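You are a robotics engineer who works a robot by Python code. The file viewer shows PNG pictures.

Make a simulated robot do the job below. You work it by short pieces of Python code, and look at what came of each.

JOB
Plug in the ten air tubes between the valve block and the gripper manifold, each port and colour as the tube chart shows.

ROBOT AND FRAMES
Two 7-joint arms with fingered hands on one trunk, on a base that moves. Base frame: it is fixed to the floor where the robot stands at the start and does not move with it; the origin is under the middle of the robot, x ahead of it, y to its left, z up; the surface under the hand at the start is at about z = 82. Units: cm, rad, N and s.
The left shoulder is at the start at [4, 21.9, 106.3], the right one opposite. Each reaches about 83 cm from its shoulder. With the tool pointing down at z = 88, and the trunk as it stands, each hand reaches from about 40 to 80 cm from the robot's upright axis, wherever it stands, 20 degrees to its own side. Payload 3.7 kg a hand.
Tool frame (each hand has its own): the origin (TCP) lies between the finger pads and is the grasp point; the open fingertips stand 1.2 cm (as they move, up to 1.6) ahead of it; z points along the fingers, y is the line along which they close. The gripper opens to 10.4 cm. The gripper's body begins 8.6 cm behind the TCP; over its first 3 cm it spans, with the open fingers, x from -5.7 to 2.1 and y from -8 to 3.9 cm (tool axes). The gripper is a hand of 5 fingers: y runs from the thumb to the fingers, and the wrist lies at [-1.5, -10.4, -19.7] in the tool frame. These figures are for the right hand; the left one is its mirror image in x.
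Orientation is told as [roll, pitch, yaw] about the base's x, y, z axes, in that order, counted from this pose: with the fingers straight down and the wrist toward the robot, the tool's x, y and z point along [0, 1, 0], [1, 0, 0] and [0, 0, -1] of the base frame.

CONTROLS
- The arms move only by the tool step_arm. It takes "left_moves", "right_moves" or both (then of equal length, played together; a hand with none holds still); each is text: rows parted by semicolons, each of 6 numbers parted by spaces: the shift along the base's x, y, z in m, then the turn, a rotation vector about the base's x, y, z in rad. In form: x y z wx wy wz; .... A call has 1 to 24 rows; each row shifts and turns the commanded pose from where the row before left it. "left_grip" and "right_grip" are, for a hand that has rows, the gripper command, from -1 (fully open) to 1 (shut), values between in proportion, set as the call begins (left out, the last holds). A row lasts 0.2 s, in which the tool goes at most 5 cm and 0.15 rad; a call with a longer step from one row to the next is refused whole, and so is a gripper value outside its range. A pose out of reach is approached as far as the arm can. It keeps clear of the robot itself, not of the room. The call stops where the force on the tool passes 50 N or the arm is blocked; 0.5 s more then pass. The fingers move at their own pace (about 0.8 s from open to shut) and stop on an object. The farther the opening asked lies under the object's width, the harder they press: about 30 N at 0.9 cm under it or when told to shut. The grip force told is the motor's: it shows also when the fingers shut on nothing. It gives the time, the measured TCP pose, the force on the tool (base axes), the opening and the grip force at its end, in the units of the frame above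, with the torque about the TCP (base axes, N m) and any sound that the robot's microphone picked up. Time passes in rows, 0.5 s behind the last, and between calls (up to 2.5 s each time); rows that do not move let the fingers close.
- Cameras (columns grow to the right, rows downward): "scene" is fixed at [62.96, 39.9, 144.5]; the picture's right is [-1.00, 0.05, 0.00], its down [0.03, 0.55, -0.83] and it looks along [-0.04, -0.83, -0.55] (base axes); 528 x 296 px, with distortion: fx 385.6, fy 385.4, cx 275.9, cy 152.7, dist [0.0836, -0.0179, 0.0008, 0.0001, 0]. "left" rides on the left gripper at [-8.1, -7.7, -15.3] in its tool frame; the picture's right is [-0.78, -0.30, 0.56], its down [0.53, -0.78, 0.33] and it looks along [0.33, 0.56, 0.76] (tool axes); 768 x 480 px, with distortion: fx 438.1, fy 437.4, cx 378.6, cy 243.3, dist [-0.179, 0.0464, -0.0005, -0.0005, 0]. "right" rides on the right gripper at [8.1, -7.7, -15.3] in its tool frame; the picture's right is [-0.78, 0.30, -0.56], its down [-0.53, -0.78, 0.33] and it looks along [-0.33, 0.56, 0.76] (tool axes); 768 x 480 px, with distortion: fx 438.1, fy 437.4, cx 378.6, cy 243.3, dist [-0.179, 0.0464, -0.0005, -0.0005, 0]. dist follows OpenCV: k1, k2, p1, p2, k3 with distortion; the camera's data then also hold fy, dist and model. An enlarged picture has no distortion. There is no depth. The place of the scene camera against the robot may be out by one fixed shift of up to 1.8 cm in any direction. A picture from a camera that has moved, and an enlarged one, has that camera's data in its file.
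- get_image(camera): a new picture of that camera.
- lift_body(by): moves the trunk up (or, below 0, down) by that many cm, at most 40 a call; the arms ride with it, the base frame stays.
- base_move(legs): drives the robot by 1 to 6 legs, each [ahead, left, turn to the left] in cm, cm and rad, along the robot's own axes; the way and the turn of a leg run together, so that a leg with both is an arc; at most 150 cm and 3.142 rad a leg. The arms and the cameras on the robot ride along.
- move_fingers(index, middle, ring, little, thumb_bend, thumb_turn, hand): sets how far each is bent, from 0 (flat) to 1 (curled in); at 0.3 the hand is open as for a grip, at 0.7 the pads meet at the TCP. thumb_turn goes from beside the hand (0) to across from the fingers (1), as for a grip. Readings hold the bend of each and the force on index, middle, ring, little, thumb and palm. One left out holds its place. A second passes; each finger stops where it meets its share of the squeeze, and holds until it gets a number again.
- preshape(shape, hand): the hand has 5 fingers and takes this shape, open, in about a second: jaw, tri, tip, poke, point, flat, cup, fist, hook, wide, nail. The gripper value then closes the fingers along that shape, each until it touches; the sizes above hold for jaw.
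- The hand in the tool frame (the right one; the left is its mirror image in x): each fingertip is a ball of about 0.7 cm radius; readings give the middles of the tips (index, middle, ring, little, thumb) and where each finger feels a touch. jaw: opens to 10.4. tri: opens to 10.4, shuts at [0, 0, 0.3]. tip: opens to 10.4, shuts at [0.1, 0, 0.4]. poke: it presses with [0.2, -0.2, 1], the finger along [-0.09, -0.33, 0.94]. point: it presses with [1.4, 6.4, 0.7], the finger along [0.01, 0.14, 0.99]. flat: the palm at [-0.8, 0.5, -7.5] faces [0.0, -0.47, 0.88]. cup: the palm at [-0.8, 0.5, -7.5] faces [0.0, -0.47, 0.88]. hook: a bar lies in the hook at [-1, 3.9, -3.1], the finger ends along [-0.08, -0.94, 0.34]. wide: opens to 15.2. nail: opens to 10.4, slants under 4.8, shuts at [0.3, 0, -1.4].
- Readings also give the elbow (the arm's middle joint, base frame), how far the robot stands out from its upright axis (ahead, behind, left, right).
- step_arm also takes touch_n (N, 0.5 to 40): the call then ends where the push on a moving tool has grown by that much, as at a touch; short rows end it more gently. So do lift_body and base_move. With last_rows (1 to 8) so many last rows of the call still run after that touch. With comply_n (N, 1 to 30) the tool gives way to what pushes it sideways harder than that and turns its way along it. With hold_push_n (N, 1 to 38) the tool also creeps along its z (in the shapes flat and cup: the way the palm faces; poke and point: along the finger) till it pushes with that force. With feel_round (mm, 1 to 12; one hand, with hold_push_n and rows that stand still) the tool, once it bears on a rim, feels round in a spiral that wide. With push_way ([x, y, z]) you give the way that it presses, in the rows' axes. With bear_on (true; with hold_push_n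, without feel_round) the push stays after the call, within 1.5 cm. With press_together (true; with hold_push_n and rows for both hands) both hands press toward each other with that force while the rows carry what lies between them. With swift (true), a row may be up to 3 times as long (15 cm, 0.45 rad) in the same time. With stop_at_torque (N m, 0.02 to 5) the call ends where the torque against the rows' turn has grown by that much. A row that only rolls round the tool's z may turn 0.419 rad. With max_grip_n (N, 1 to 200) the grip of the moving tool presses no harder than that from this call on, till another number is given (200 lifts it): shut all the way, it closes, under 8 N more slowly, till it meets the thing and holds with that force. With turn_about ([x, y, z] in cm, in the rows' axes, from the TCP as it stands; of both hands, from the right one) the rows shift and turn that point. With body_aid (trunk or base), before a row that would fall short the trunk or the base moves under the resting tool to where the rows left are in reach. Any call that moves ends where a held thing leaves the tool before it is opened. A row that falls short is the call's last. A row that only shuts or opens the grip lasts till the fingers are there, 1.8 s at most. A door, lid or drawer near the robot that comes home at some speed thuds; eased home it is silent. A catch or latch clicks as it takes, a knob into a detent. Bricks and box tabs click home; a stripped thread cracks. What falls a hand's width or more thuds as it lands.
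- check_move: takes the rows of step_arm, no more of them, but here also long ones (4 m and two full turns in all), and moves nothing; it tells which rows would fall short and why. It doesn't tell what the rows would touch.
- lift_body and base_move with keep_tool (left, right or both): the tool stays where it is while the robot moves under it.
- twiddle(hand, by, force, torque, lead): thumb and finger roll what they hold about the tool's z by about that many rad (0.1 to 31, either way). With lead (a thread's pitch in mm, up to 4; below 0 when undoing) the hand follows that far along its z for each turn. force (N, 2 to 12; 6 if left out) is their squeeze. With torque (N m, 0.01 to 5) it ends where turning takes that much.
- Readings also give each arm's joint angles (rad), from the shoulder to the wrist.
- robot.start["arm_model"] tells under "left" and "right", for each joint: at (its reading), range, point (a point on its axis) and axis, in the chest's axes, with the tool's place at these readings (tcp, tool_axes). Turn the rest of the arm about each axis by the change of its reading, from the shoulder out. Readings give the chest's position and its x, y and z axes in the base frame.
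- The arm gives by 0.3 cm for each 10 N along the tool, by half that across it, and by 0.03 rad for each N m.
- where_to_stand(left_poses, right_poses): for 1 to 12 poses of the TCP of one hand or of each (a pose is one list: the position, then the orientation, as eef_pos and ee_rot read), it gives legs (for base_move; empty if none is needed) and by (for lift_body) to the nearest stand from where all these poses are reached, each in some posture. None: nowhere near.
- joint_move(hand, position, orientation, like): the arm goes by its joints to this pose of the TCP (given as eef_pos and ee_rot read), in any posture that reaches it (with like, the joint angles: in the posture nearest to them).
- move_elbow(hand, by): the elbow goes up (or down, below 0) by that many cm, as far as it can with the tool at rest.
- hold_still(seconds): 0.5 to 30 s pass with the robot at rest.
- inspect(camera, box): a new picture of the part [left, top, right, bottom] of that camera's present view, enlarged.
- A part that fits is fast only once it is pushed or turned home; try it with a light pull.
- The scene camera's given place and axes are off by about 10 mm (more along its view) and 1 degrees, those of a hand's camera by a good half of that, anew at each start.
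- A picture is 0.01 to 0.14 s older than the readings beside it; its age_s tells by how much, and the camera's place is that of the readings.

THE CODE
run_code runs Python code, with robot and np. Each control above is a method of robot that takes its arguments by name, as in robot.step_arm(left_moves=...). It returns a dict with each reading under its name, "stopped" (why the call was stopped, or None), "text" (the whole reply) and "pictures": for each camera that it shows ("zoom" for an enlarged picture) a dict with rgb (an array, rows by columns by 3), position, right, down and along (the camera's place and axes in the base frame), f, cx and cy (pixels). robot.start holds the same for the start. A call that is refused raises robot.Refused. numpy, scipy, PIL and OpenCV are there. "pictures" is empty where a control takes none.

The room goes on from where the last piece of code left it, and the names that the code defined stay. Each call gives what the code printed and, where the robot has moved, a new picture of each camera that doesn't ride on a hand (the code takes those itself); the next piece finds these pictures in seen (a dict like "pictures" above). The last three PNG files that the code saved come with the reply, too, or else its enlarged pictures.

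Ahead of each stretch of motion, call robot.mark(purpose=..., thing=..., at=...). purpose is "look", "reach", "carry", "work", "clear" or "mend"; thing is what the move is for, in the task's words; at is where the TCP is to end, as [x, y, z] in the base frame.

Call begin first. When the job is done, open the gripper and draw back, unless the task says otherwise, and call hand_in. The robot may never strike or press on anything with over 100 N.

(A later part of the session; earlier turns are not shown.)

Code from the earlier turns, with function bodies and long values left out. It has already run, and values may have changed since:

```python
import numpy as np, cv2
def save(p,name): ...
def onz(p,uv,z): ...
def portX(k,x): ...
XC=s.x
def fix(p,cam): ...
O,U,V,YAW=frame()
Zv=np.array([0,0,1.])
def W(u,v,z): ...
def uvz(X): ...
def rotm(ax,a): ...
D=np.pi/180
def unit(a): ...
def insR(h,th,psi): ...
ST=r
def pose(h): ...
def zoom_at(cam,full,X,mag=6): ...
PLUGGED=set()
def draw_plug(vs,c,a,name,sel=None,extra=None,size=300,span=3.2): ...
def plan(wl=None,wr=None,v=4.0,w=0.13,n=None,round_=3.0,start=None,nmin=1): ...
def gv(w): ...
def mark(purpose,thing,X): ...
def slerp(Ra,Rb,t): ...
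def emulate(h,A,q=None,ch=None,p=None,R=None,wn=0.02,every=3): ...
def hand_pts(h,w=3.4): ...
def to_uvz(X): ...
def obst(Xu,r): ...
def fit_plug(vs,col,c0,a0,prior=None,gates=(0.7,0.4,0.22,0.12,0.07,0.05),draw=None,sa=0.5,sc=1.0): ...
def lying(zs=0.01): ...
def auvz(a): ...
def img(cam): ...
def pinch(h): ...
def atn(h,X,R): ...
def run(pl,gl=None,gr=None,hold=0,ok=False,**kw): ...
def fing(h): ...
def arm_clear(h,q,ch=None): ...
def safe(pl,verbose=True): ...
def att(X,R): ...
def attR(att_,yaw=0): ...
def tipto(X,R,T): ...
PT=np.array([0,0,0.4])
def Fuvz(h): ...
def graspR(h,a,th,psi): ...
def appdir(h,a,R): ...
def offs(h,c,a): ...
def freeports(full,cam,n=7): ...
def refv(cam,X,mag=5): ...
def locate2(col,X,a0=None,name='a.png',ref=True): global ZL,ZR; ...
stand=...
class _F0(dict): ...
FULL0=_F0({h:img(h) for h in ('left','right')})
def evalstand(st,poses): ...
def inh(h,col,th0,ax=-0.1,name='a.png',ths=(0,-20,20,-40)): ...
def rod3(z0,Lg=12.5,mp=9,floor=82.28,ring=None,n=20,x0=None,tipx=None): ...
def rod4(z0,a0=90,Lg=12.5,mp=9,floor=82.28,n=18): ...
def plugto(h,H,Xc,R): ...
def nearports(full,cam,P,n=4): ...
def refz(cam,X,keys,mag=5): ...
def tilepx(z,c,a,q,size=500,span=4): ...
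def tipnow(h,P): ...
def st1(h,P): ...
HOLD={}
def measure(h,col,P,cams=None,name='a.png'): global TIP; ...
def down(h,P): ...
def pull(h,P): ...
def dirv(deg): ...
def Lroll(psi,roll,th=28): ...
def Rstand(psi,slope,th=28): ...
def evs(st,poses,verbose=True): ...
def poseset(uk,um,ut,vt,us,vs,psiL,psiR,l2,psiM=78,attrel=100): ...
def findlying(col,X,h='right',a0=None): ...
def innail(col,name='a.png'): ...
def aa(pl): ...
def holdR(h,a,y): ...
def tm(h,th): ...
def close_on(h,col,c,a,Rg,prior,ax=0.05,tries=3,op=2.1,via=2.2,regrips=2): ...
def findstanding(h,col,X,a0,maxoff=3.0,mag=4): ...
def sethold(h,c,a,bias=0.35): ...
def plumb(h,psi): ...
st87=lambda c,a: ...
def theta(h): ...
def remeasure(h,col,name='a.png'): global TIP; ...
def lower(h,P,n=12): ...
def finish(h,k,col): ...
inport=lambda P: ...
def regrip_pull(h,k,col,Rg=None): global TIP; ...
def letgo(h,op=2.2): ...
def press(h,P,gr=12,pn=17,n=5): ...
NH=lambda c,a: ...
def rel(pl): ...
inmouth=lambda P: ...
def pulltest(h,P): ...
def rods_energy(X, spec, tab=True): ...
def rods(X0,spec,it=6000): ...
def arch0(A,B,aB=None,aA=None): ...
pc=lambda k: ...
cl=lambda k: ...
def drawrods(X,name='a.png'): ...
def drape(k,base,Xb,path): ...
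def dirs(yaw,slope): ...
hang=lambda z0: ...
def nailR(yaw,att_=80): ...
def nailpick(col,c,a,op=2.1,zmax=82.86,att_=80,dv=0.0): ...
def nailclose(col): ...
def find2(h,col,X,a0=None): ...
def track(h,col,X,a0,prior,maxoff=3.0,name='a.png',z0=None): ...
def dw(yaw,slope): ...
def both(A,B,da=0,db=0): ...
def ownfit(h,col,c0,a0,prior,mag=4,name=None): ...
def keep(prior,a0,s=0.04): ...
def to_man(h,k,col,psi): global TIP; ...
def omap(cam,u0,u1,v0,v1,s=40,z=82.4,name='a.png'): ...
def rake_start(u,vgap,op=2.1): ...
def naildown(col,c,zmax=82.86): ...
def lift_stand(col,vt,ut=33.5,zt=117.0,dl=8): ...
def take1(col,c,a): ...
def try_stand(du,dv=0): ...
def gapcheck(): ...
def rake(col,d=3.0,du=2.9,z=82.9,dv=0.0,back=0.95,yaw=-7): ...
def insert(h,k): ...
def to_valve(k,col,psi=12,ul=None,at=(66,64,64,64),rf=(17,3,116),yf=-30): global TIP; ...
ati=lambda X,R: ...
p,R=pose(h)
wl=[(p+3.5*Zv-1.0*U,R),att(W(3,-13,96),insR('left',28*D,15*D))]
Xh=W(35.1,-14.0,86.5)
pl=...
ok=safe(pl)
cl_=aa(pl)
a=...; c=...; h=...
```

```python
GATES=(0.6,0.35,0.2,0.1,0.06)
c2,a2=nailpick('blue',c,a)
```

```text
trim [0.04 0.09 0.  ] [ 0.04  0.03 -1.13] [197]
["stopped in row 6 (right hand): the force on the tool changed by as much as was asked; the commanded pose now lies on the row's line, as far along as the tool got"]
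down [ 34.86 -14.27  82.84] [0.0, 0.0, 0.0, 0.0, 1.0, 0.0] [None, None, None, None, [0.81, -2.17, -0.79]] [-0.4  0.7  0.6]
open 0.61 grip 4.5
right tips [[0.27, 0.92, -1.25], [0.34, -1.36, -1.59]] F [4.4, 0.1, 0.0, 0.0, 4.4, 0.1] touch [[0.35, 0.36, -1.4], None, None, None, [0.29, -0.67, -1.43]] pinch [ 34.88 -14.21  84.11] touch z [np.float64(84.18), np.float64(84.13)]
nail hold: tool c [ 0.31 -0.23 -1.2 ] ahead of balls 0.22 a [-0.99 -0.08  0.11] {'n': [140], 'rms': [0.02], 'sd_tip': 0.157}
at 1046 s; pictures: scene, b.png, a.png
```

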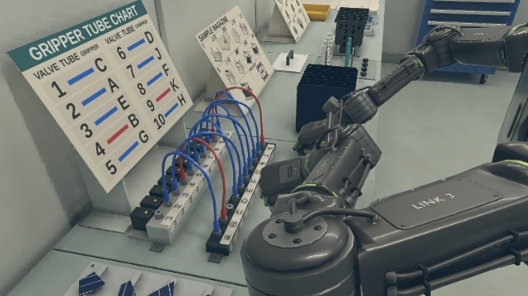

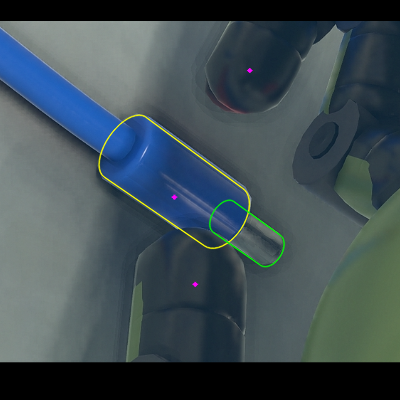

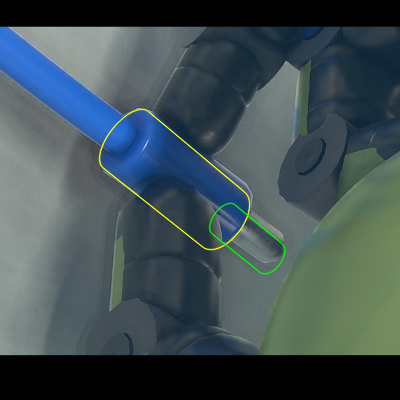

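```python
c,a,inf=lift_stand('blue',-16.0,ut=26.5,zt=117.1,dl=11)
for i in range(4):
    c0=c; c,a,inf=track('left','blue',c,a,stand,maxoff=3.5)
    if np.linalg.norm(c-c0)<0.06: break
```

```text
left rows 22 arm clr wafer/table [43.  16.3] hand clr wafer/chart/tent [35.6 28.4 50.4] err 0.0 q [ 1.03  0.66 -1.53  2.2   0.28 -1.48  2.16] elbow [-27. -23. 107.]
right rows 22 arm clr wafer/table [ 9.  14.2] hand clr wafer/chart/tent [ 9.2 29.9 28. ] err 0.0 q [ 1.98  0.58 -1.54  1.96  1.27 -1.62  0.99] elbow [ 48. -40. 132.]
True (9.4, 10)
right tips [[0.39, 0.77, -1.29], [0.23, -1.31, -1.54]] F [7.0, 0.0, 0.0, 0.1, 6.9, 0.1] touch [[0.36, 0.42, -1.23], None, None, None, [0.23, -0.67, -1.32]] pinch [ 26.58 -16.05 117.11] touch z [np.float64(116.96), np.float64(117.08)]
1050.6 [ 15.51 -16.54  84.37] [-0.07 -0.02 -1.  ] {'n': [146], 'rms': [0.017], 'sd_tip': 0.047}
1050.6 [ 15.51 -16.54  84.37] [-0.07 -0.02 -1.  ] {'n': [143], 'rms': [0.017], 'sd_tip': 0.047}
at 1051 s; pictures: scene, b.png, a.png
```

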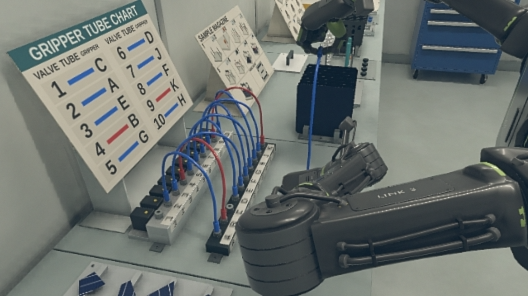

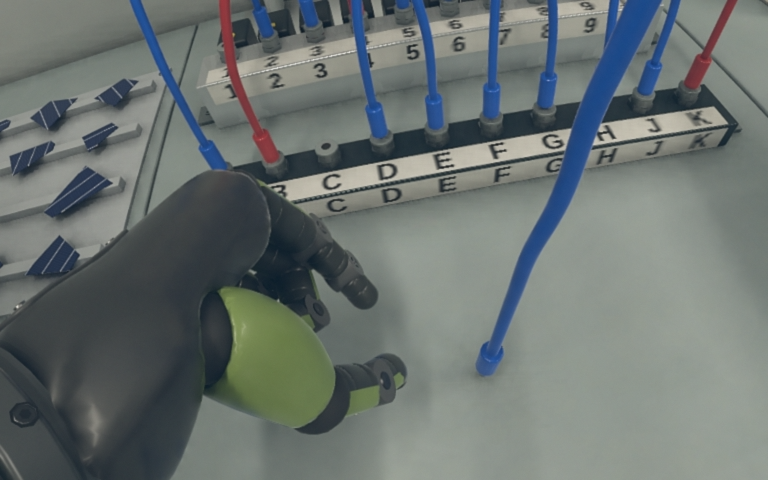

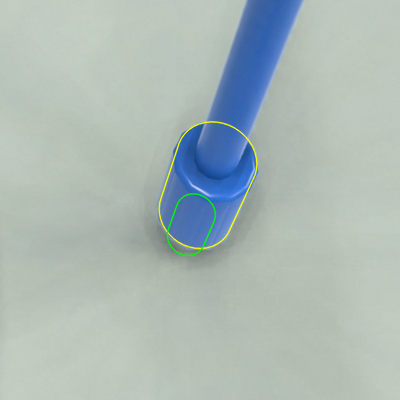

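```python
cL,aL=take1('blue',c,a); fing('right')
HOLD['left']=(HOLD['left'][0]-0.25*HOLD['left'][1],HOLD['left'][1])
pl,P1=to_valve('1','blue',ul=-7.0,at=(66,64,66,68),rf=(18.5,0,114),yf=-30); ok=safe(pl); cl_=aa(pl); print(ok,cl_); print(rel(pl)[::2])
```

```text
1050.6 [ 15.51 -16.54  84.37] [-0.07 -0.01 -1.  ] {'n': [144], 'rms': [0.018], 'sd_tip': 0.047}
standing [ 15.52 -16.54  84.37] [-0.07 -0.02 -1.  ] {'n': [144], 'rms': [0.017], 'sd_tip': 0.047} 
free [ 15.49 -16.59  84.55] [-0.07 -0.01 -1.  ] {'n': [145], 'rms': [0.017], 'sd_tip': 0.521} tip z 82.0
1052.3 offs [ 0.15 -0.23  0.23] [ 15.23 -16.37  84.38] [-0.03 -0.01 -1.  ] [178]
1054.0 offs [ 0.33 -0.48 -0.1 ] [ 14.56 -16.52  84.36] [-0.09  0.1  -0.99] [153]
1055.3 offs [ 0.34  0.13 -0.11] [ 14.51 -16.53  84.37] [-0.08  0.07 -0.99] [160]
1056.6 3.5 grip 3.1 4.1 open 0.73 (0.01, 0.1) [-0.1   1.09  0.39] [ 0.01 -1.06  0.34]
1057.3 8 grip 7.6 7.7 open 0.62 (-0.03, 0.12) [-0.1   1.09  0.39] [ 0.01 -1.03  0.3 ]
1057.9 8 grip 7.9 7.7 open 0.62 (0.02, 0.07) [-0.1   1.09  0.39] [ 0.01 -1.03  0.3 ]
left c [ 14.55 -16.42  84.81] a [-0.1   0.04 -0.99] tool c [-0.13  0.    0.36] axial -0.03 cross 0.08 theta 29.3 skew 2.8 [92]
post [-0.09  0.09  0.  ] [0.06, 0.04, 0.05] True
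hold [0.09 0.02 0.74]
right tips [[0.39, 0.77, -1.29], [0.28, -1.27, -1.44]] F [7.2, 0.0, 0.0, 0.0, 6.4, 0.1] touch [[0.29, 0.4, -1.3], None, None, None, [0.21, -0.67, -1.3]] pinch [ 26.6  -16.05 117.11] touch z [np.float64(117.05), np.float64(117.07)]
left rows 18 arm clr wafer/table [38.3 15.1] hand clr wafer/chart/tent [30.7  4.2 47.7] err 0.0 q [ 1.31  0.71 -1.46  1.24  1.01 -0.77  1.36] elbow [-28. -21. 113.]
right rows 18 arm clr wafer/table [26.5 36.8] hand clr wafer/chart/tent [27.  23.4 35.3] err 0.0 q [ 1.92 -0.2  -1.81  0.77  1.3  -1.66  1.03] elbow [ 26. -30. 130.]
True (10.5, 16)
[[ 14. -16.  86.  13.   0.  32.  34.]
 [ 11. -14.  90.  14.   0.  30.  33.]
 [  7. -12.  91.  15.  -1.  28.  32.]
 [  2.  -9.  92.  17.  -2.  27.  32.]
 [ -2.  -6.  93.  18.  -4.  26.  32.]
 [ -5.  -1.  94.  19.  -6.  25.  32.]
 [ -6.   4.  94.  20.  -8.  24.  32.]
 [ -5.   9.  93.  20. -11.  22.  32.]
 [ -1.  12.  92.  19. -13.  22.  32.]]
at 1058 s; pictures: scene, c.png, a.png, b.png
```

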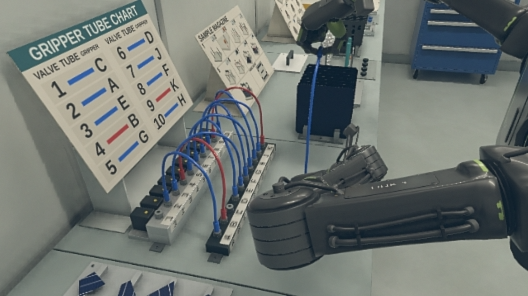

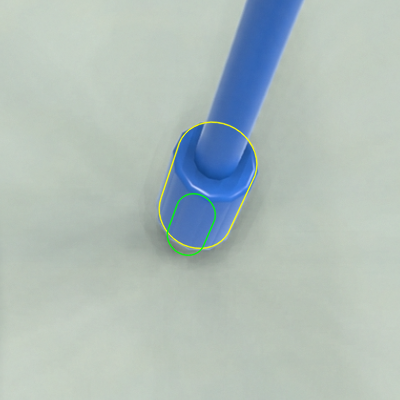

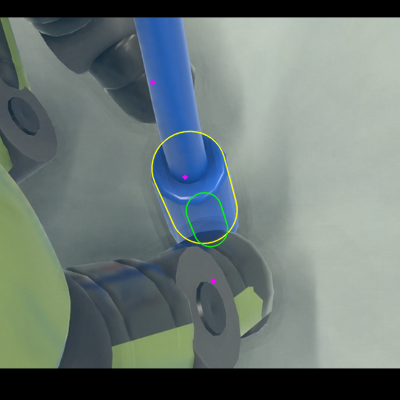

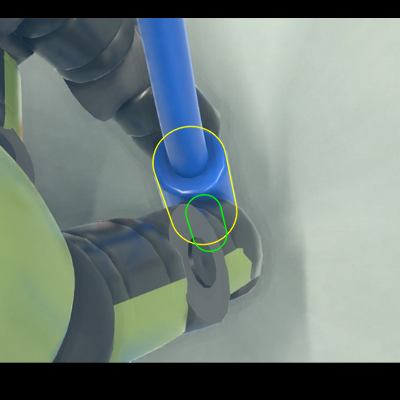

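```python
mark('carry','blue tube 1-C to valve port 1',P1+3.6*Zv)
run(pl,hold=1); st1('left',P1); fing('right')
cr=remeasure('left','blue'); print(tipnow('left',P1))
FULL0['left']=img('left'); save(FULL0['left'],'b.png')
```

```text
1062.9 tip [0.05 0.03 1.71] F [ 0.7  0.1 -0.4] grip 8.2 [8.1, 0.0, 0.0, 0.0, 8.0, 0.0] (-0.06, 0.02) x -0.1 -0.09
right tips [[0.39, 0.77, -1.29], [0.26, -1.18, -1.41]] F [7.7, 0.0, 0.0, 0.0, 6.7, 0.1] touch [[0.35, 0.33, -1.17], None, None, None, [0.3, -0.71, -1.28]] pinch [ 18.49   0.11 114.09] touch z [np.float64(113.88), np.float64(114.0)]
left c [ 0.1  13.07 92.39] a [-0.01 -0.   -1.  ] tool c [-0.2   0.01  0.34] axial -0.05 cross 0.09 theta 29.7 skew 2.9 [86]
   cross 0.14 grip 8.2
[ 0.09 -0.01  1.71]
at 1063 s; pictures: scene, a.png, b.png
```

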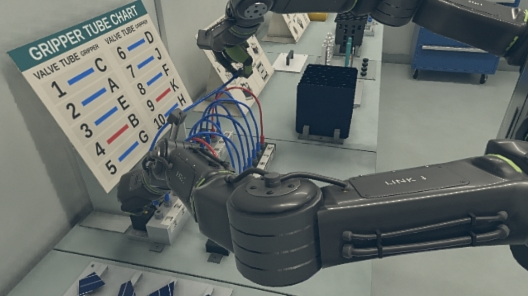

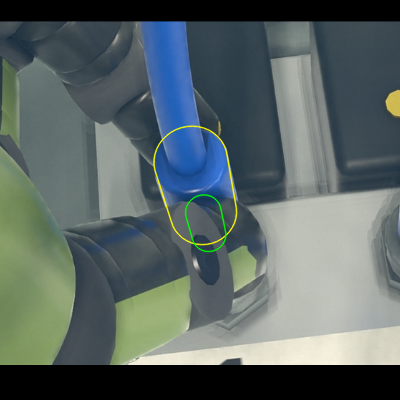

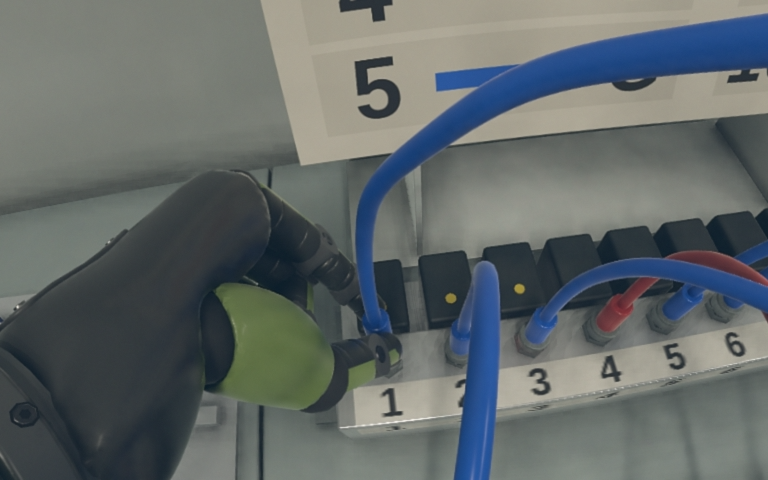

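```python
insert('left','1'); fing('right')
```

```text
hover [-0.05 -0.04  0.58] [ 0.6  0.5 -0.6]
["stopped in row 5 (left hand): the force on the tool changed by as much as was asked; the commanded pose now lies on the row's line, as far along as the tool got"]
1066.0 tip [-0.04  0.05  0.03] F [ 1.1  0.1 -1.3] grip 8.1 [8.1, 0.0, 0.0, 0.0, 8.1, 0.0] (0.06, 0.03) x -0.1 -0.06
0.03
1066.8 tip [-0.03  0.1  -0.27] F [ 0.1 -0.1  7.4] grip 9.4 [10.8, 0.0, 0.0, 0.0, 11.4, 0.0] (-0.0, 0.16) x -0.13 -0.07
['heard: snap']
1068.5 tip [ 0.07  0.02 -1.03] F [-2.3 -2.4 11.9] grip 11.9 [11.7, 0.1, 0.0, 0.0, 14.3, 0.1] (0.0, -0.11) x -0.26 -0.28
snap True
1070.4 tip [ 0.03 -0.07 -0.54] F [ 2.8  0.2 -7. ] grip 11.8 [11.0, 0.0, 0.0, 0.1, 10.9, 0.0] (-0.04, 0.15) x -0.03 0.19
holds True
right tips [[0.39, 0.77, -1.29], [0.28, -1.21, -1.57]] F [6.6, 0.1, 0.0, 0.1, 6.2, 0.0] touch [[0.19, 0.29, -0.98], None, None, None, [0.05, -0.69, -0.93]] pinch [ 18.53   0.19 114.05] touch z [np.float64(113.73), np.float64(113.73)]
at 1070 s; pictures: scene
```

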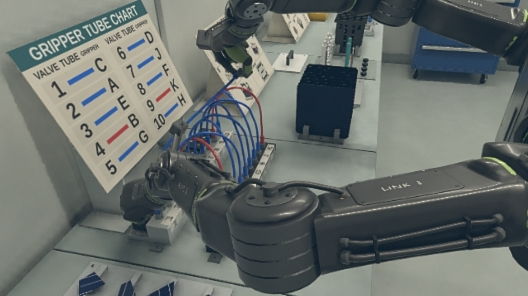

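```python
r=run({'left':np.tile([0,0,0.0015,0,0,0],(1,1))},hold=2,ok=True); st1('left',P1)
if Fuvz('left')[2]<-7.3 and 'pop' not in r['text']:
    h='right'; H=HOLD['right']=(np.array([0.15,-0.24,-1.0]),unit([-1,0,-0.05]))
    mark('clear','plug in valve port 1',W(-15,2,98))
    wl=letgo('left',2.2); wl=wl+[att(W(-15,2,98),insR('left',31*D,18*D))]
    wr=[plugto(h,H,W(16.5,-4,112.5),attR(76,-42)),plugto(h,H,W(14,-7,107),attR(94,-54)),plugto(h,H,W(9.5,-8.5,95),attR(114,-66))]
    pl=both(plan(wl=wl,v=3.0,round_=4)['left'],plan(wr=wr,v=2.6,round_=4)['right'],0,2); ok=safe(pl); cl_=aa(pl); print(ok,cl_)
    p2=plan(wr=wr+[plugto(h,H,W(7,-6.3,85.8),attR(122,-72))],v=2.8,round_=4); o=emulate(h,p2[h],every=5)
    if ok and cl_[0]>4:
        mark('carry','second plug of 1-C to the front of port C',W(7,-6.3,85.8)); run(pl)
        fing('right'); FULL0['right']=img('right'); save(FULL0['right'],'b.png')
```

```text
1071.1 tip [ 0.03 -0.07 -0.57] F [ 1.8  0.6 -8.9] grip 11.4 [10.0, 0.0, 0.0, 0.0, 9.9, 0.0] (-0.01, 0.05) x -0.03 0.06
left rows 13 arm clr wafer/table [55.4 19.5] hand clr wafer/chart/tent [49.3  4.3 53.1] err 0.0 q [ 1.4   1.33 -1.55  1.91  0.92 -0.8   1.59] elbow [-43. -33. 118.]
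right rows 13 arm clr wafer/table [19.9 22.9] hand clr wafer/chart/tent [31.4 23.3 35.3] err 0.0 q [ 1.55 -0.04 -1.81  1.57  0.87 -1.68  2.7 ] elbow [ 31. -29. 119.]
True (11.1, 3)
right 5 [ 1.82 -0.   -1.67  1.33  1.23 -1.78  1.89] [ 32. -30. 128.] 0.0
right 10 [ 1.6  -0.03 -1.81  1.56  0.94 -1.67  2.63] [ 32. -29. 120.] 0.0
right 15 [ 1.23 -0.16 -1.81  1.29  0.52 -1.63  2.8 ] [ 27. -30. 109.] 0.0
right tips [[0.39, 0.77, -1.29], [0.28, -1.21, -1.57]] F [7.2, 0.0, 0.0, 0.0, 5.9, 0.0] touch [[0.22, 0.29, -0.96], None, None, None, [0.19, -0.65, -1.17]] pinch [ 9.74 -8.28 95.28] touch z [np.float64(94.92), np.float64(95.1)]
at 1078 s; pictures: scene, b.png
```

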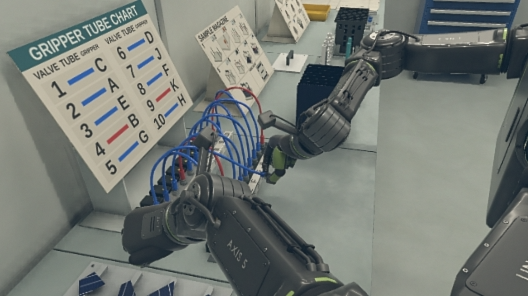

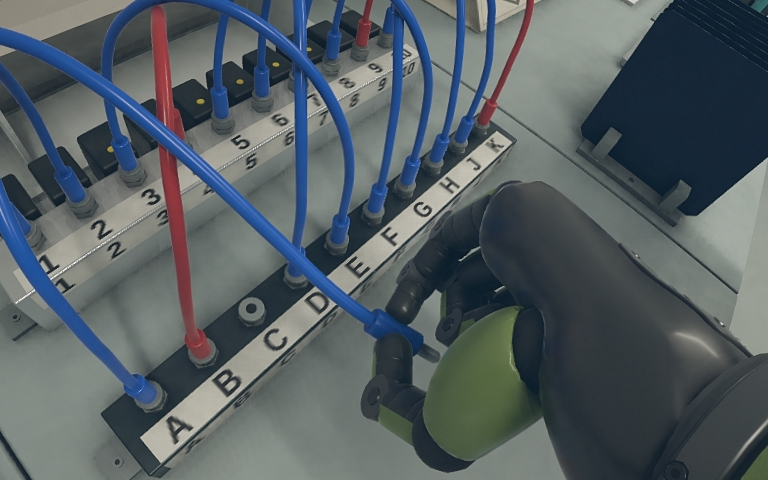

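```python
pl=plan(wr=[plugto(h,H,W(7.3,-6.3,85.8),attR(122,-73))],v=2.2); run(pl); print(Fuvz(h).round(1))
run({h:np.zeros((2,6))},gr=gv(2.6),max_grip_n=5)
p,R=pose(h); mark('clear','second plug of 1-C',p-4.5*R[:,2]-2*V)
run(plan(wr=[(p-2.5*R[:,2]-0.3*V,R),(p-4.2*R[:,2]-2.2*V+0.5*U,attR(112,-66))],v=1.8,round_=1.2))
FULL0['right']=img('right'); save(FULL0['right'],'b.png')
```

```text
[ 0.2 -0.   1.4]
at 1086 s; pictures: scene, b.png
```

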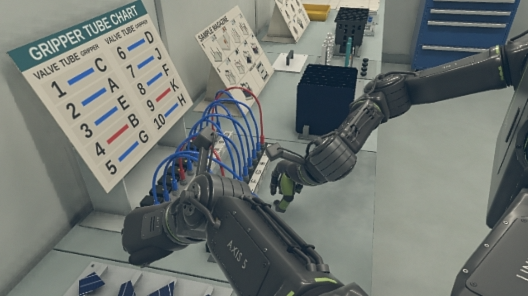

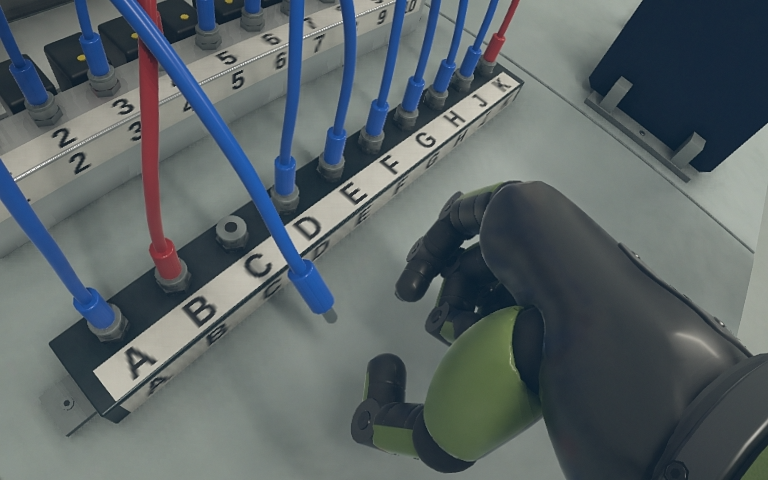

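```python
X=onz(fix(FULL0[h],h),[311,286],88.5); ZR1=fix(zoom_at(h,FULL0[h],X,6),h)
c,a,inf=fit_plug([ZR1],'blue',X,dw(-68,58),sa=0.25,sc=1.5,gates=(0.4,0.25,0.15,0.1,0.06,0.05)); print(uvz(c).round(2),auvz(a).round(2),inf); draw_plug([ZR1],c,a,'c.png',size=450,span=3)
Rg=graspR('left',a,29*D,67*D); b=appdir('left',a,Rg); Xp=c-0.3*Zv-3.5*b-1.0*a
wr=[atn(h,W(19,-17,96),nailR(-35,95)),atn(h,W(34,-20,100),nailR(-5,85))]
wl=[att(W(-7,-9,98),graspR('left',-Zv,31*D,40*D)),att(Xp,Rg)]
pl=both(plan(wl=wl,v=3.0,round_=4)['left'],plan(wr=wr,v=3.0,round_=3)['right'],3,0); ok=safe(pl); cl_=aa(pl); print(ok,cl_,uvz(Xp))
if ok and cl_[0]>4 and inf['n'][0]>100:
    mark('reach','second plug of 1-C',c); run(pl,gl=gv(2.4),hold=1)
    FULL0['left']=img('left'); save(FULL0['left'],'b.png')
    ZL1=fix(zoom_at('left',FULL0['left'],c,6),'left')
    c1,a1,inf=fit_plug([ZL1],'blue',c,a,sa=0.25,sc=1.5,gates=(0.5,0.3,0.15,0.1,0.06,0.05)); print('left alone',uvz(c1).round(2),auvz(a1).round(2),inf)
    c5,a5,inf=fit_plug([ZR1,ZL1],'blue',(c+c1)/2-0.2*Zv,a,sa=0.25,sc=1.5,gates=(0.4,0.25,0.15,0.1,0.06,0.05)); print('two views',uvz(c5).round(2),auvz(a5).round(2),inf); draw_plug([ZR1,ZL1],c5,a5,'a.png',size=450,span=3)
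```

```text
[ 7.2  -6.65 89.9 ] [ 0.15 -0.53 -0.84] {'n': [176], 'rms': [0.009], 'sd_tip': 0.307}
left rows 15 arm clr wafer/table [37.8 23.9] hand clr wafer/chart/tent [37.2 24.4 44.1] err 0.0 q [ 1.39  0.42 -1.5   1.58  1.27 -1.88  2.72] elbow [-19. -18. 115.]
right rows 15 arm clr wafer/table [10.4 16.4] hand clr wafer/chart/tent [10.3 28.5 33. ] err 0.0 q [ 1.51  1.04 -1.6   2.28  0.79 -1.27  1.17] elbow [ 56. -50. 119.]
True (14.0, 13) [ 5.834 -8.983 92.034]
left alone [ 7.25 -6.58 89.59] [ 0.16 -0.54 -0.83] {'n': [180], 'rms': [0.012], 'sd_tip': 0.406}
two views [ 7.29 -6.58 89.67] [ 0.15 -0.53 -0.83] {'n': [176, 179], 'rms': [0.016, 0.016], 'sd_tip': 0.032}
at 1090 s; pictures: scene, c.png, b.png, a.png
```

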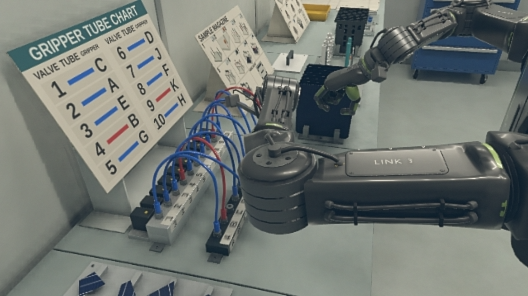

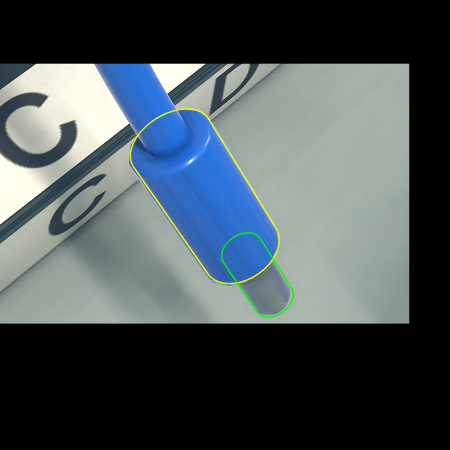

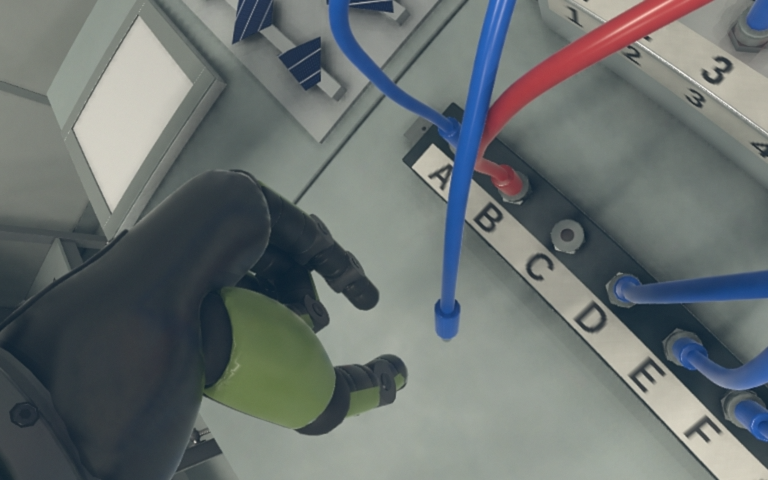

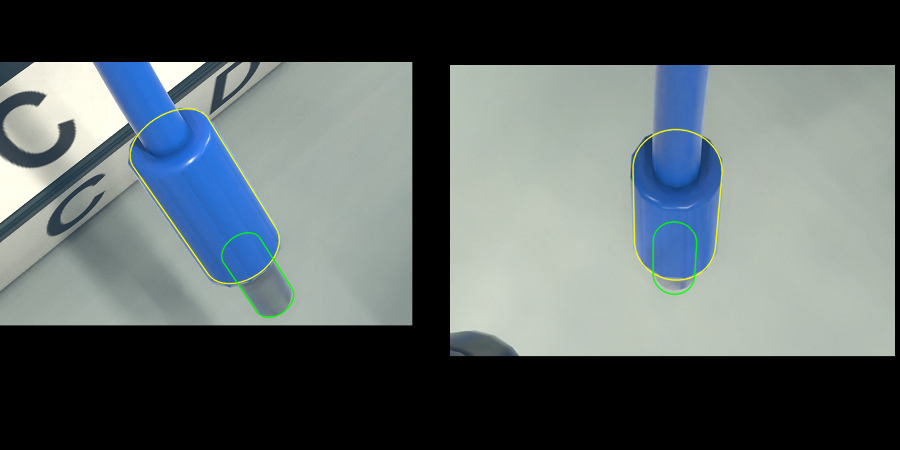

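```python
GATES=(0.35,0.2,0.1,0.06); c,a=c5,a5; Rg=graspR('left',a,32*D,68*D); print('camera',uvz(att(c,Rg)[0]+Rg@[-8.1,-7.7,-15.3]).round(1))
cL,aL=close_on('left','blue',c,a,Rg,keep(hang(c[2]),a),op=2.1,ax=0.15,via=1.8)
HOLD['left']=(HOLD['left'][0]-0.1*HOLD['left'][1],HOLD['left'][1])
h='left'; PC=portX('C',XC); TIP=HOLD[h][0]+2.1*HOLD[h][1]; Rk=plumb(h,78); p,R=pose(h)
pl=plan(wl=[tipto(PC+2.2*Zv-3.5*V,slerp(R,Rk,0.6),TIP),tipto(PC+1.3*Zv,Rk,TIP)],v=1.5,w=0.1,round_=1.5); ok=safe(pl); print(ok)
if ok:
    mark('carry','second plug of 1-C to port C',PC+3.4*Zv); run(pl,hold=1); st1(h,PC); cr=remeasure(h,'blue'); print(tipnow(h,PC))
    FULL0['left']=img('left'); save(FULL0['left'],'c.png')
```

```text
camera [ 11.4  -0.  107.3]
1091.4 offs [ 0.16  0.19 -0.03] [ 7.32 -6.69 89.67] [ 0.16 -0.53 -0.84] [143]
1091.9 offs [ 0.06  0.11 -0.13] [ 7.33 -6.62 89.67] [ 0.15 -0.52 -0.84] [135]
1093.2 3.5 grip 3.7 4.1 open 0.57 (0.15, 0.1) [-0.07  0.97  0.34] [-0.02 -1.08  0.27]
1093.9 8 grip 7.8 8.6 open 0.51 (-0.03, -0.02) [-0.14  0.92  0.38] [-0.02 -1.08  0.27]
1094.5 8 grip 7.9 7.7 open 0.46 (-0.04, -0.08) [-0.14  0.96  0.54] [-0.07 -1.11  0.3 ]
left c [ 7.27 -6.49 89.77] a [ 0.12 -0.52 -0.84] tool c [-0.17 -0.07  0.4 ] axial -0.06 cross 0.04 theta 31.6 skew 1.8 [97]
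post [-0.1   0.15 -0.07] [0.12, -0.03, -0.06] True
hold [-0.09 -0.07  0.53]
left rows 8 arm clr wafer/table [29.6 17.3] hand clr wafer/chart/tent [29.  19.1 40.1] err 0.18 q [ 1.32  0.23 -1.69  1.41  0.71 -1.85  3.  ] elbow [-13. -19. 112.]
True
1096.5 tip [-0.   -0.08  1.32] F [-0.4 -0.7 -0.2] grip 8.3 [8.8, 0.0, 0.0, 0.0, 8.8, 0.0] (0.08, -0.05) x -0.07 -0.07
left c [ 8.04 -0.07 89.29] a [ 0.02  0.03 -1.  ] tool c [-0.23 -0.11  0.35] axial -0.11 cross 0.12 theta 30.1 skew 0.8 [92]
   cross 0.18 grip 8.3
[ 0.1  -0.02  1.33]
at 1097 s; pictures: scene, b.png, a.png, c.png
```

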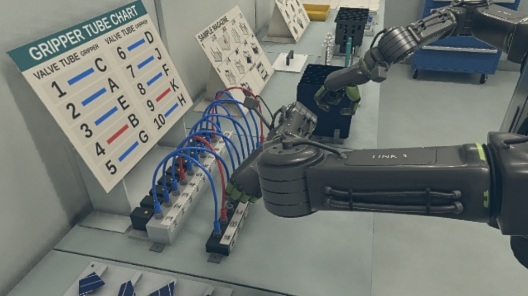

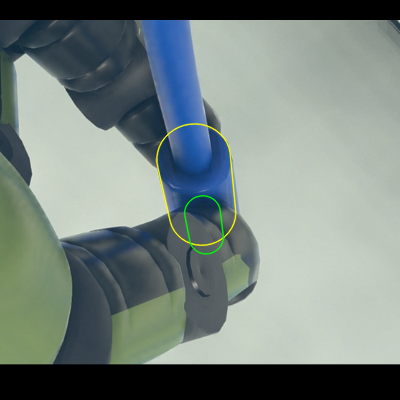

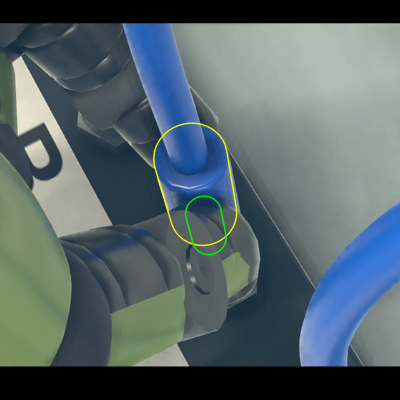

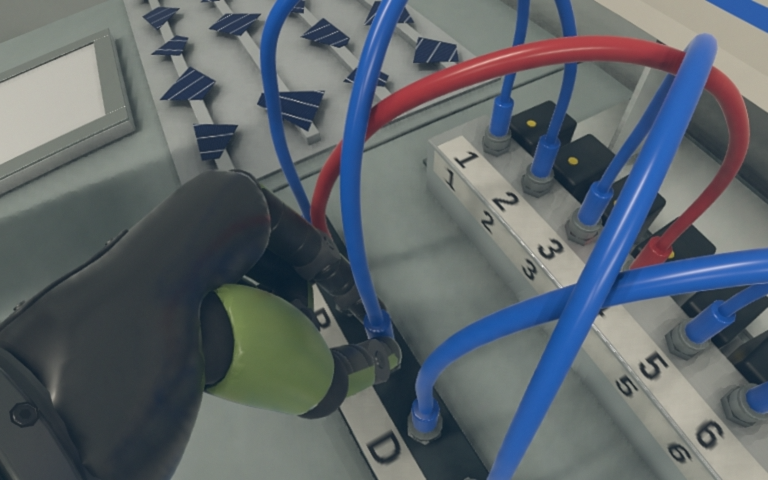

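```python
print(ST['left_joint angles']); insert('left','C')
```

```text
[1.347, 0.232, -1.712, 1.421, 0.74, -1.841, 3.025]
hover [0.01 0.16 0.71] [-0.7  0.6 -0.3]
["stopped in row 6 (left hand): the force on the tool changed by as much as was asked; the commanded pose now lies on the row's line, as far along as the tool got"]
1098.7 tip [0.12 0.01 0.03] F [ 0.6 -0.7  0.4] grip 8.1 [8.7, 0.0, 0.0, 0.0, 8.7, 0.1] (0.17, -0.05) x -0.07 -0.03
0.03
1099.4 tip [ 0.06  0.15 -0.2 ] F [-0.7 -0.6  6.9] grip 10.0 [11.3, 0.0, 0.1, 0.0, 11.5, 0.0] (-0.04, -0.03) x -0.07 -0.03
['heard: snap']
1100.9 tip [ 0.    0.15 -0.96] F [-0.  -0.5 16. ] grip 12.4 [13.8, 0.0, 0.0, 0.0, 15.1, 0.0] (-0.05, -0.03) x -0.07 -0.11
snap True
1102.4 tip [ 0.09  0.02 -0.27] F [ 1.6  0.5 -3.5] grip 12.0 [9.7, 0.0, 0.1, 0.1, 10.4, 0.1] (0.02, 0.12) x -0.07 0.22
['heard: pop']
1103.4 tip [-0.07 -0.06  0.51] F [-0.9 -0.5 -0.1] grip 12.0 [12.5, 0.1, 0.0, 0.1, 12.6, 0.0] (0.08, -0.02) x -0.07 0.11
holds False
at 1103 s; pictures: scene
```

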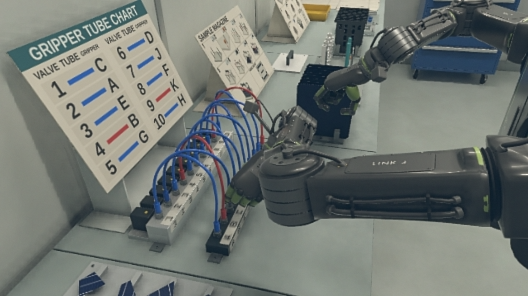

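```python
mark('work','lift plug clear and press it into port C again',PC+1.4*Zv)
run({h:np.tile([0,0,0.0025,0,0,0],(2,1))},hold=1,ok=True,max_grip_n=9); st1(h,PC)
cr=remeasure(h,'blue'); t=tipnow(h,PC); print(t)
A=np.tile([0,0,-0.002,0,0,0],(8,1)).astype(float); A[0,:3]+=-0.6*((t[0]-0.05)*U+(t[1]-0.08)*V)/100
run({h:A},touch_n=4); st1(h,PC)
```

```text
1104.5 tip [0.2  0.03 0.95] F [ 1.7 -0.4 -0.4] grip 9.6 [9.7, 0.0, 0.0, 0.0, 9.8, 0.1] (0.07, 0.07) x -0.21 0.05
left c [ 8.11  0.01 88.96] a [ 0.03  0.04 -1.  ] tool c [-0.28 -0.08  0.31] axial -0.12 cross 0.16 theta 29.2 skew 0.5 [95]
   cross 0.2 grip 9.6
[0.19 0.09 0.95]
["stopped in row 7 (left hand): the force on the tool changed by as much as was asked; the commanded pose now lies on the row's line, as far along as the tool got"]
1106.4 tip [0.1  0.05 0.07] F [ 0.3  0.5 -0.1] grip 8.8 [9.2, 0.1, 0.0, 0.0, 9.5, 0.0] (-0.05, 0.12) x -0.26 0.03
at 1106 s; pictures: scene, a.png
```

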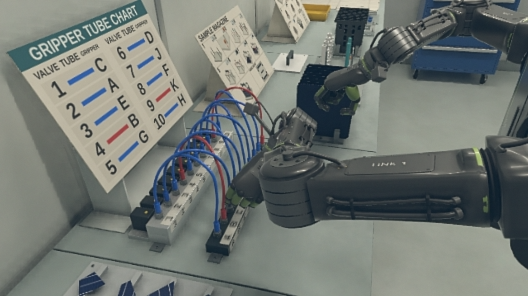

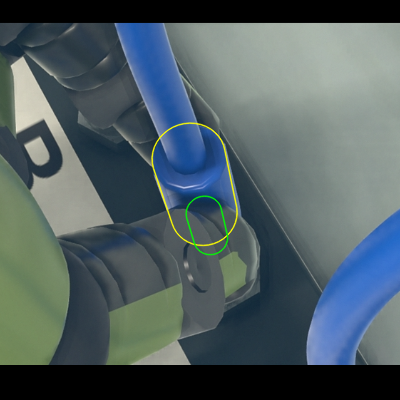

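```python
sn=press(h,PC,gr=12.5,pn=19,n=6); print('snap',sn)
if sn:
    ok=pulltest(h,PC); print('holds',ok)
    if ok: PLUGGED.add('C')
```

```text
1107.2 tip [-0.    0.05 -0.25] F [-1.3  0.2  8.9] grip 9.8 [11.8, 0.0, 0.0, 0.0, 11.8, 0.0] (-0.01, -0.04) x -0.04 -0.02
['heard: snap']
1108.6 tip [-0.04  0.11 -1.01] F [ 1.7 -1.8 14.1] grip 13.3 [13.5, 0.0, 0.1, 0.1, 15.8, 0.0] (0.07, -0.0) x -0.02 -0.13
snap True
1110.1 tip [ 0.08 -0.03 -0.64] F [ 1.8  2.4 -2.5] grip 12.3 [10.3, 0.1, 0.0, 0.1, 11.2, 0.1] (-0.04, 0.25) x -0.14 0.28
1111.0 tip [ 0.07 -0.04 -0.26] F [ 2.2  3.1 -4.5] grip 12.7 [10.0, 0.0, 0.0, 0.1, 11.0, 0.0] (-0.02, 0.15) x -0.14 0.16
['heard: pop']
1112.1 tip [-0.02 -0.05  0.82] F [-0.9 -0.3 -0.1] grip 13.0 [12.4, 0.0, 0.0, 0.1, 12.4, 0.1] (-0.02, 0.04) x -0.14 0.11
holds False
at 1112 s; pictures: scene
```

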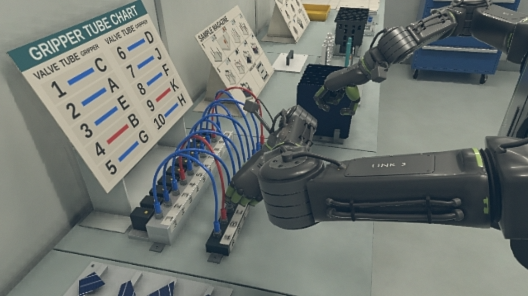

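```python
mark('work','lift plug clear and press it into port C again',PC+1.4*Zv)
run({h:np.tile([0,0,0.004,0,0,0],(2,1))},hold=1,ok=True,max_grip_n=9); st1(h,PC)
cr=remeasure(h,'blue'); t=tipnow(h,PC); print(t)
A=np.tile([0,0,-0.002,0,0,0],(9,1)).astype(float); A[0,:3]=-0.7*((t[0]-0.03)*U+(t[1]-0.08)*V)/100-0.004*Zv; A[1,2]=-0.004
run({h:A},touch_n=4); st1(h,PC)
if tipnow(h,PC)[2]<0.35:
    sn=press(h,PC,gr=13,pn=20,n=8); print('snap',sn)
```

```text
1113.0 tip [-0.17  0.01  1.47] F [-0.  -0.3  0.3] grip 9.4 [9.8, 0.0, 0.0, 0.0, 9.7, 0.0] (-0.07, -0.07) x -0.14 0.11
left c [ 7.79 -0.11 89.38] a [ 0.02  0.04 -1.  ] tool c [-0.21 -0.12  0.39] axial -0.05 cross 0.19 theta 29.2 skew 1.5 [94]
   cross 0.18 grip 9.4
[-0.15 -0.02  1.47]
["stopped in row 7 (left hand): the force on the tool changed by as much as was asked; the commanded pose now lies on the row's line, as far along as the tool got"]
1115.0 tip [ 0.06 -0.01  0.06] F [-0.4 -0.5  0.3] grip 6.3 [8.0, 0.1, 0.0, 0.1, 7.5, 0.1] (0.04, 0.06) x -0.11 0.11
1116.0 tip [-0.05  0.06 -0.26] F [-0.3  0.   7.4] grip 9.7 [11.8, 0.1, 0.0, 0.1, 11.4, 0.0] (0.09, 0.13) x -0.05 0.17
['heard: snap']
1118.0 tip [ 0.16 -0.16 -1.47] F [-0.6 -6.  19.1] grip 12.6 [15.9, 0.0, 0.0, 0.0, 23.0, 0.0] (0.23, 0.19) x -0.05 -0.06
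snap True
at 1118 s; pictures: scene, a.png
```

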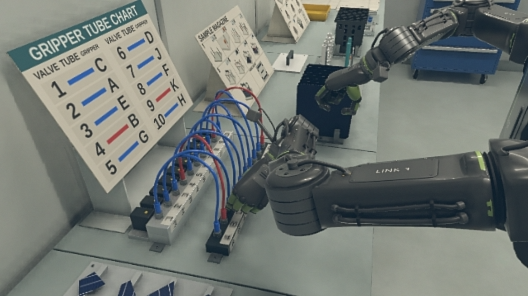

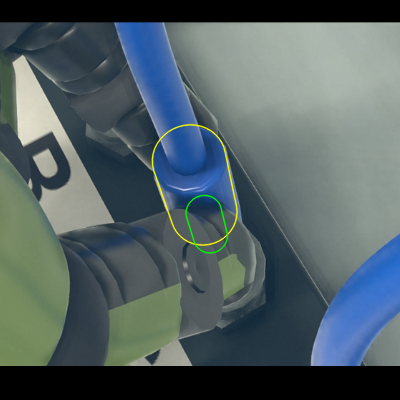

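```python
F=Fuvz(h); up=(F[2]+6)/13.6; A=np.zeros((4,6)); A[:,2]=up/400
r=run({h:A},hold=3,ok=True,max_grip_n=12); st1(h,PC)
for i in range(3):
    f=Fuvz(h)[2]
    if f<-8.0 or 'pop' in r['text']: break
    up=min((f+9)/13.6,0.45); r=run({h:np.tile([0,0,up/200,0,0,0],(2,1))},hold=2,ok=True); st1(h,PC)
```

```text
1119.6 tip [ 0.17 -0.04 -1.11] F [-0.6 -2.9 -1. ] grip 12.0 [9.7, 0.0, 0.0, 0.0, 9.8, 0.0] (0.15, 0.19) x -0.05 0.17
1120.9 tip [-0.03 -0.25 -0.38] F [-4.3 -8.9 -0.1] grip 5.0 [10.4, 0.1, 0.0, 0.0, 7.3, 0.0] (0.27, 0.63) x -0.18 0.25
1121.8 tip [ 0.09 -0.18  0.09] F [-3.2 -4.3  0.4] grip 5.4 [4.4, 0.0, 0.0, 0.1, 3.5, 0.0] (0.32, 0.61) x -0.24 0.33
1123.1 tip [-0.02 -0.08  0.71] F [-2.3 -5.  -0.7] grip 5.6 [3.4, 0.0, 0.0, 0.0, 4.0, 0.0] (0.08, 0.53) x -0.28 0.2
at 1123 s; pictures: scene
```

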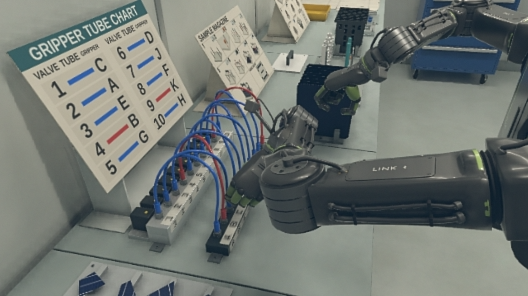

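```python
mark('mend','regrip plug in port C for the pull test',PC+1.5*Zv)
run({h:np.zeros((2,6))},gl=gv(1.9),max_grip_n=4,ok=True); print(Fuvz(h).round(1),pinch(h).round(2))
GATES=(0.4,0.25,0.12,0.06)
c,a,inf=ownfit(h,'blue',PC+1.3*Zv,-Zv,lambda c,a:np.r_[(c-PC)[:2]/0.08,a[:2]/0.03],name='a.png'); print((uvz(c)-uvz(PC)).round(2),inf,offs(h,c,-Zv).round(2))
```

```text
[ 0.3 -0.1 -0.5] [ 7.86 -0.44 88.54]
[ 0.01 -0.02  1.37] {'n': [101], 'rms': [0.022], 'sd_tip': 0.213} [ 1.39  0.42 -0.02]
at 1125 s; pictures: scene, a.png
```

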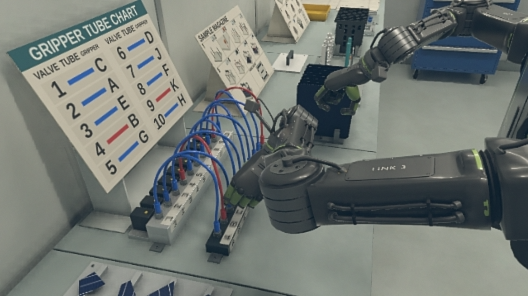

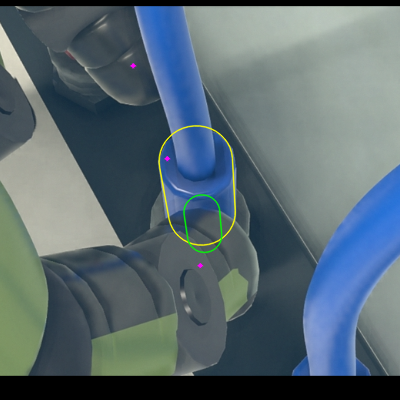

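```python
f=regrip_pull('left','C','blue'); print(f)
```

```text
err [1.21 0.32 0.05] [101]
err [-0.11  0.01 -0.11] [124]
1127.0 tip [-0.03  0.1  -0.75] F [-0.1  1.  -0.1] grip 5.3 [5.0, 0.0, 0.0, 0.0, 3.8, 0.1] (-0.03, -0.11) x -0.1 -0.02
1128.5 tip [ 0.09 -0.03 -0.33] F [ 0.1 -0.4 -7.4] grip 12.4 [8.5, 0.0, 0.0, 0.0, 8.9, 0.0] (-0.15, -0.13) x -0.18 0.04
-7.4
at 1128 s; pictures: scene, a.png
```

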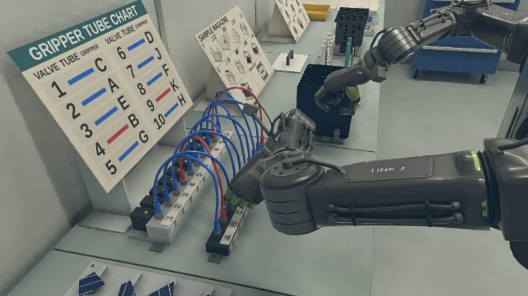

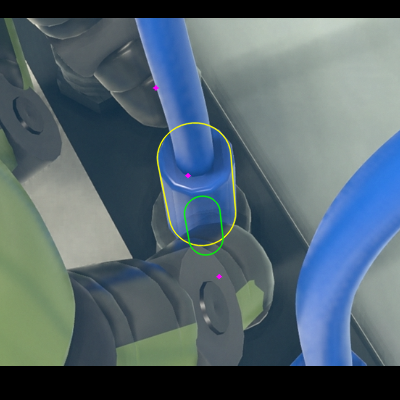

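```python
r=run({h:np.tile([0,0,0.0016,0,0,0],(1,1))},hold=3,ok=True); st1(h,PC)
```

```text
1129.3 tip [ 0.05  0.15 -0.08] F [-0.1  0.9 -6.5] grip 12.0 [10.2, 0.1, 0.0, 0.0, 8.8, 0.0] (-0.17, -0.05) x -0.13 0.19
at 1129 s; pictures: scene
```

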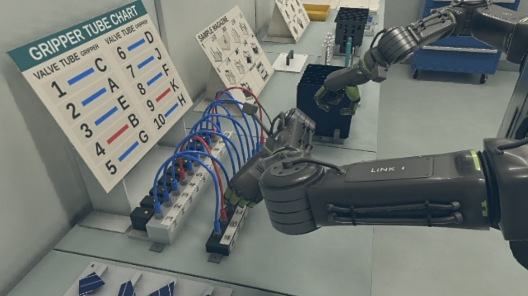

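```python
onaxis=lambda P:(lambda c,a:np.r_[(c-P)[:2]/0.03,a[:2]/0.02])
z=fix(zoom_at(h,FULL0[h],PC+1.5*Zv,6),h)
c,a,inf=fit_plug([z],'blue',PC+1.5*Zv,-Zv,prior=onaxis(PC),gates=(0.3,0.2,0.12,0.06),sa=0.1); print((uvz(c)-uvz(PC)).round(2),inf,pinch(h).round(2)); draw_plug([z],PC+1.3*Zv,-Zv,'a.png',size=600,span=2.5)
FULL0['right']=img('right'); save(FULL0['right'],'b.png'); fing(h)
```

```text
[-0.01 -0.03  1.62] {'n': [77], 'rms': [0.021], 'sd_tip': 0.123} [ 7.89  0.14 87.94]
left tips [[-0.13, 0.81, 0.45], [0.19, -1.23, 0.3]] F [10.2, 0.1, 0.0, 0.0, 8.8, 0.0] touch [[-0.02, 0.49, 0.3], None, None, None, [0.18, -0.76, 0.17]] pinch [ 7.89  0.14 87.94] touch z [np.float64(87.98), np.float64(88.03)]
at 1129 s; pictures: a.png, b.png
```

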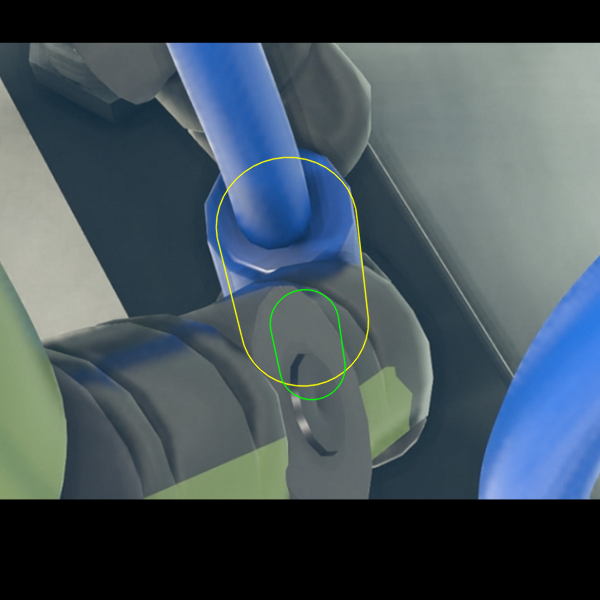

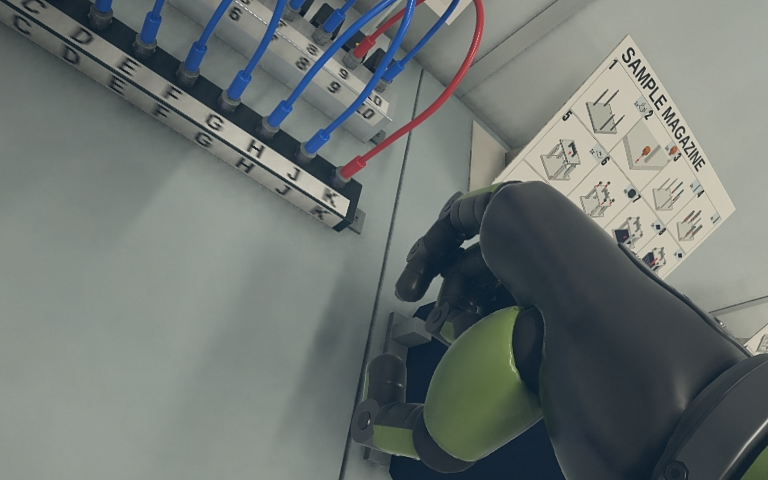

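```python
mark('clear','plug in port C',W(6,-6,91))
letgo('left',2.1); p,R=pose('left'); b=appdir('left',-Zv,R); X=p+R@PT
wl=[att(X+0.4*Zv-2.0*b,rotm(Zv,-7*D)@R),att(X+1.0*Zv-6.0*b-1.5*U,insR('left',33*D,48*D))]
pl=plan(wl=wl,v=1.8,round_=1.5); ok=safe(pl); print(ok)
if ok:
    run(pl,hold=1); FULL0['left']=img('left'); save(FULL0['left'],'b.png')
    z=zoom_at('left',FULL0['left'],PC+1.0*Zv+2*U,3.2); save(z,'a.png')
```

```text
left rows 6 arm clr wafer/table [30.1 16.1] hand clr wafer/chart/tent [29.6 19.8 40.6] err 0.0 q [ 1.13  0.58 -1.57  1.96  0.33 -1.73  2.65] elbow [-25. -21. 108.]
True
at 1134 s; pictures: scene, b.png, a.png
```

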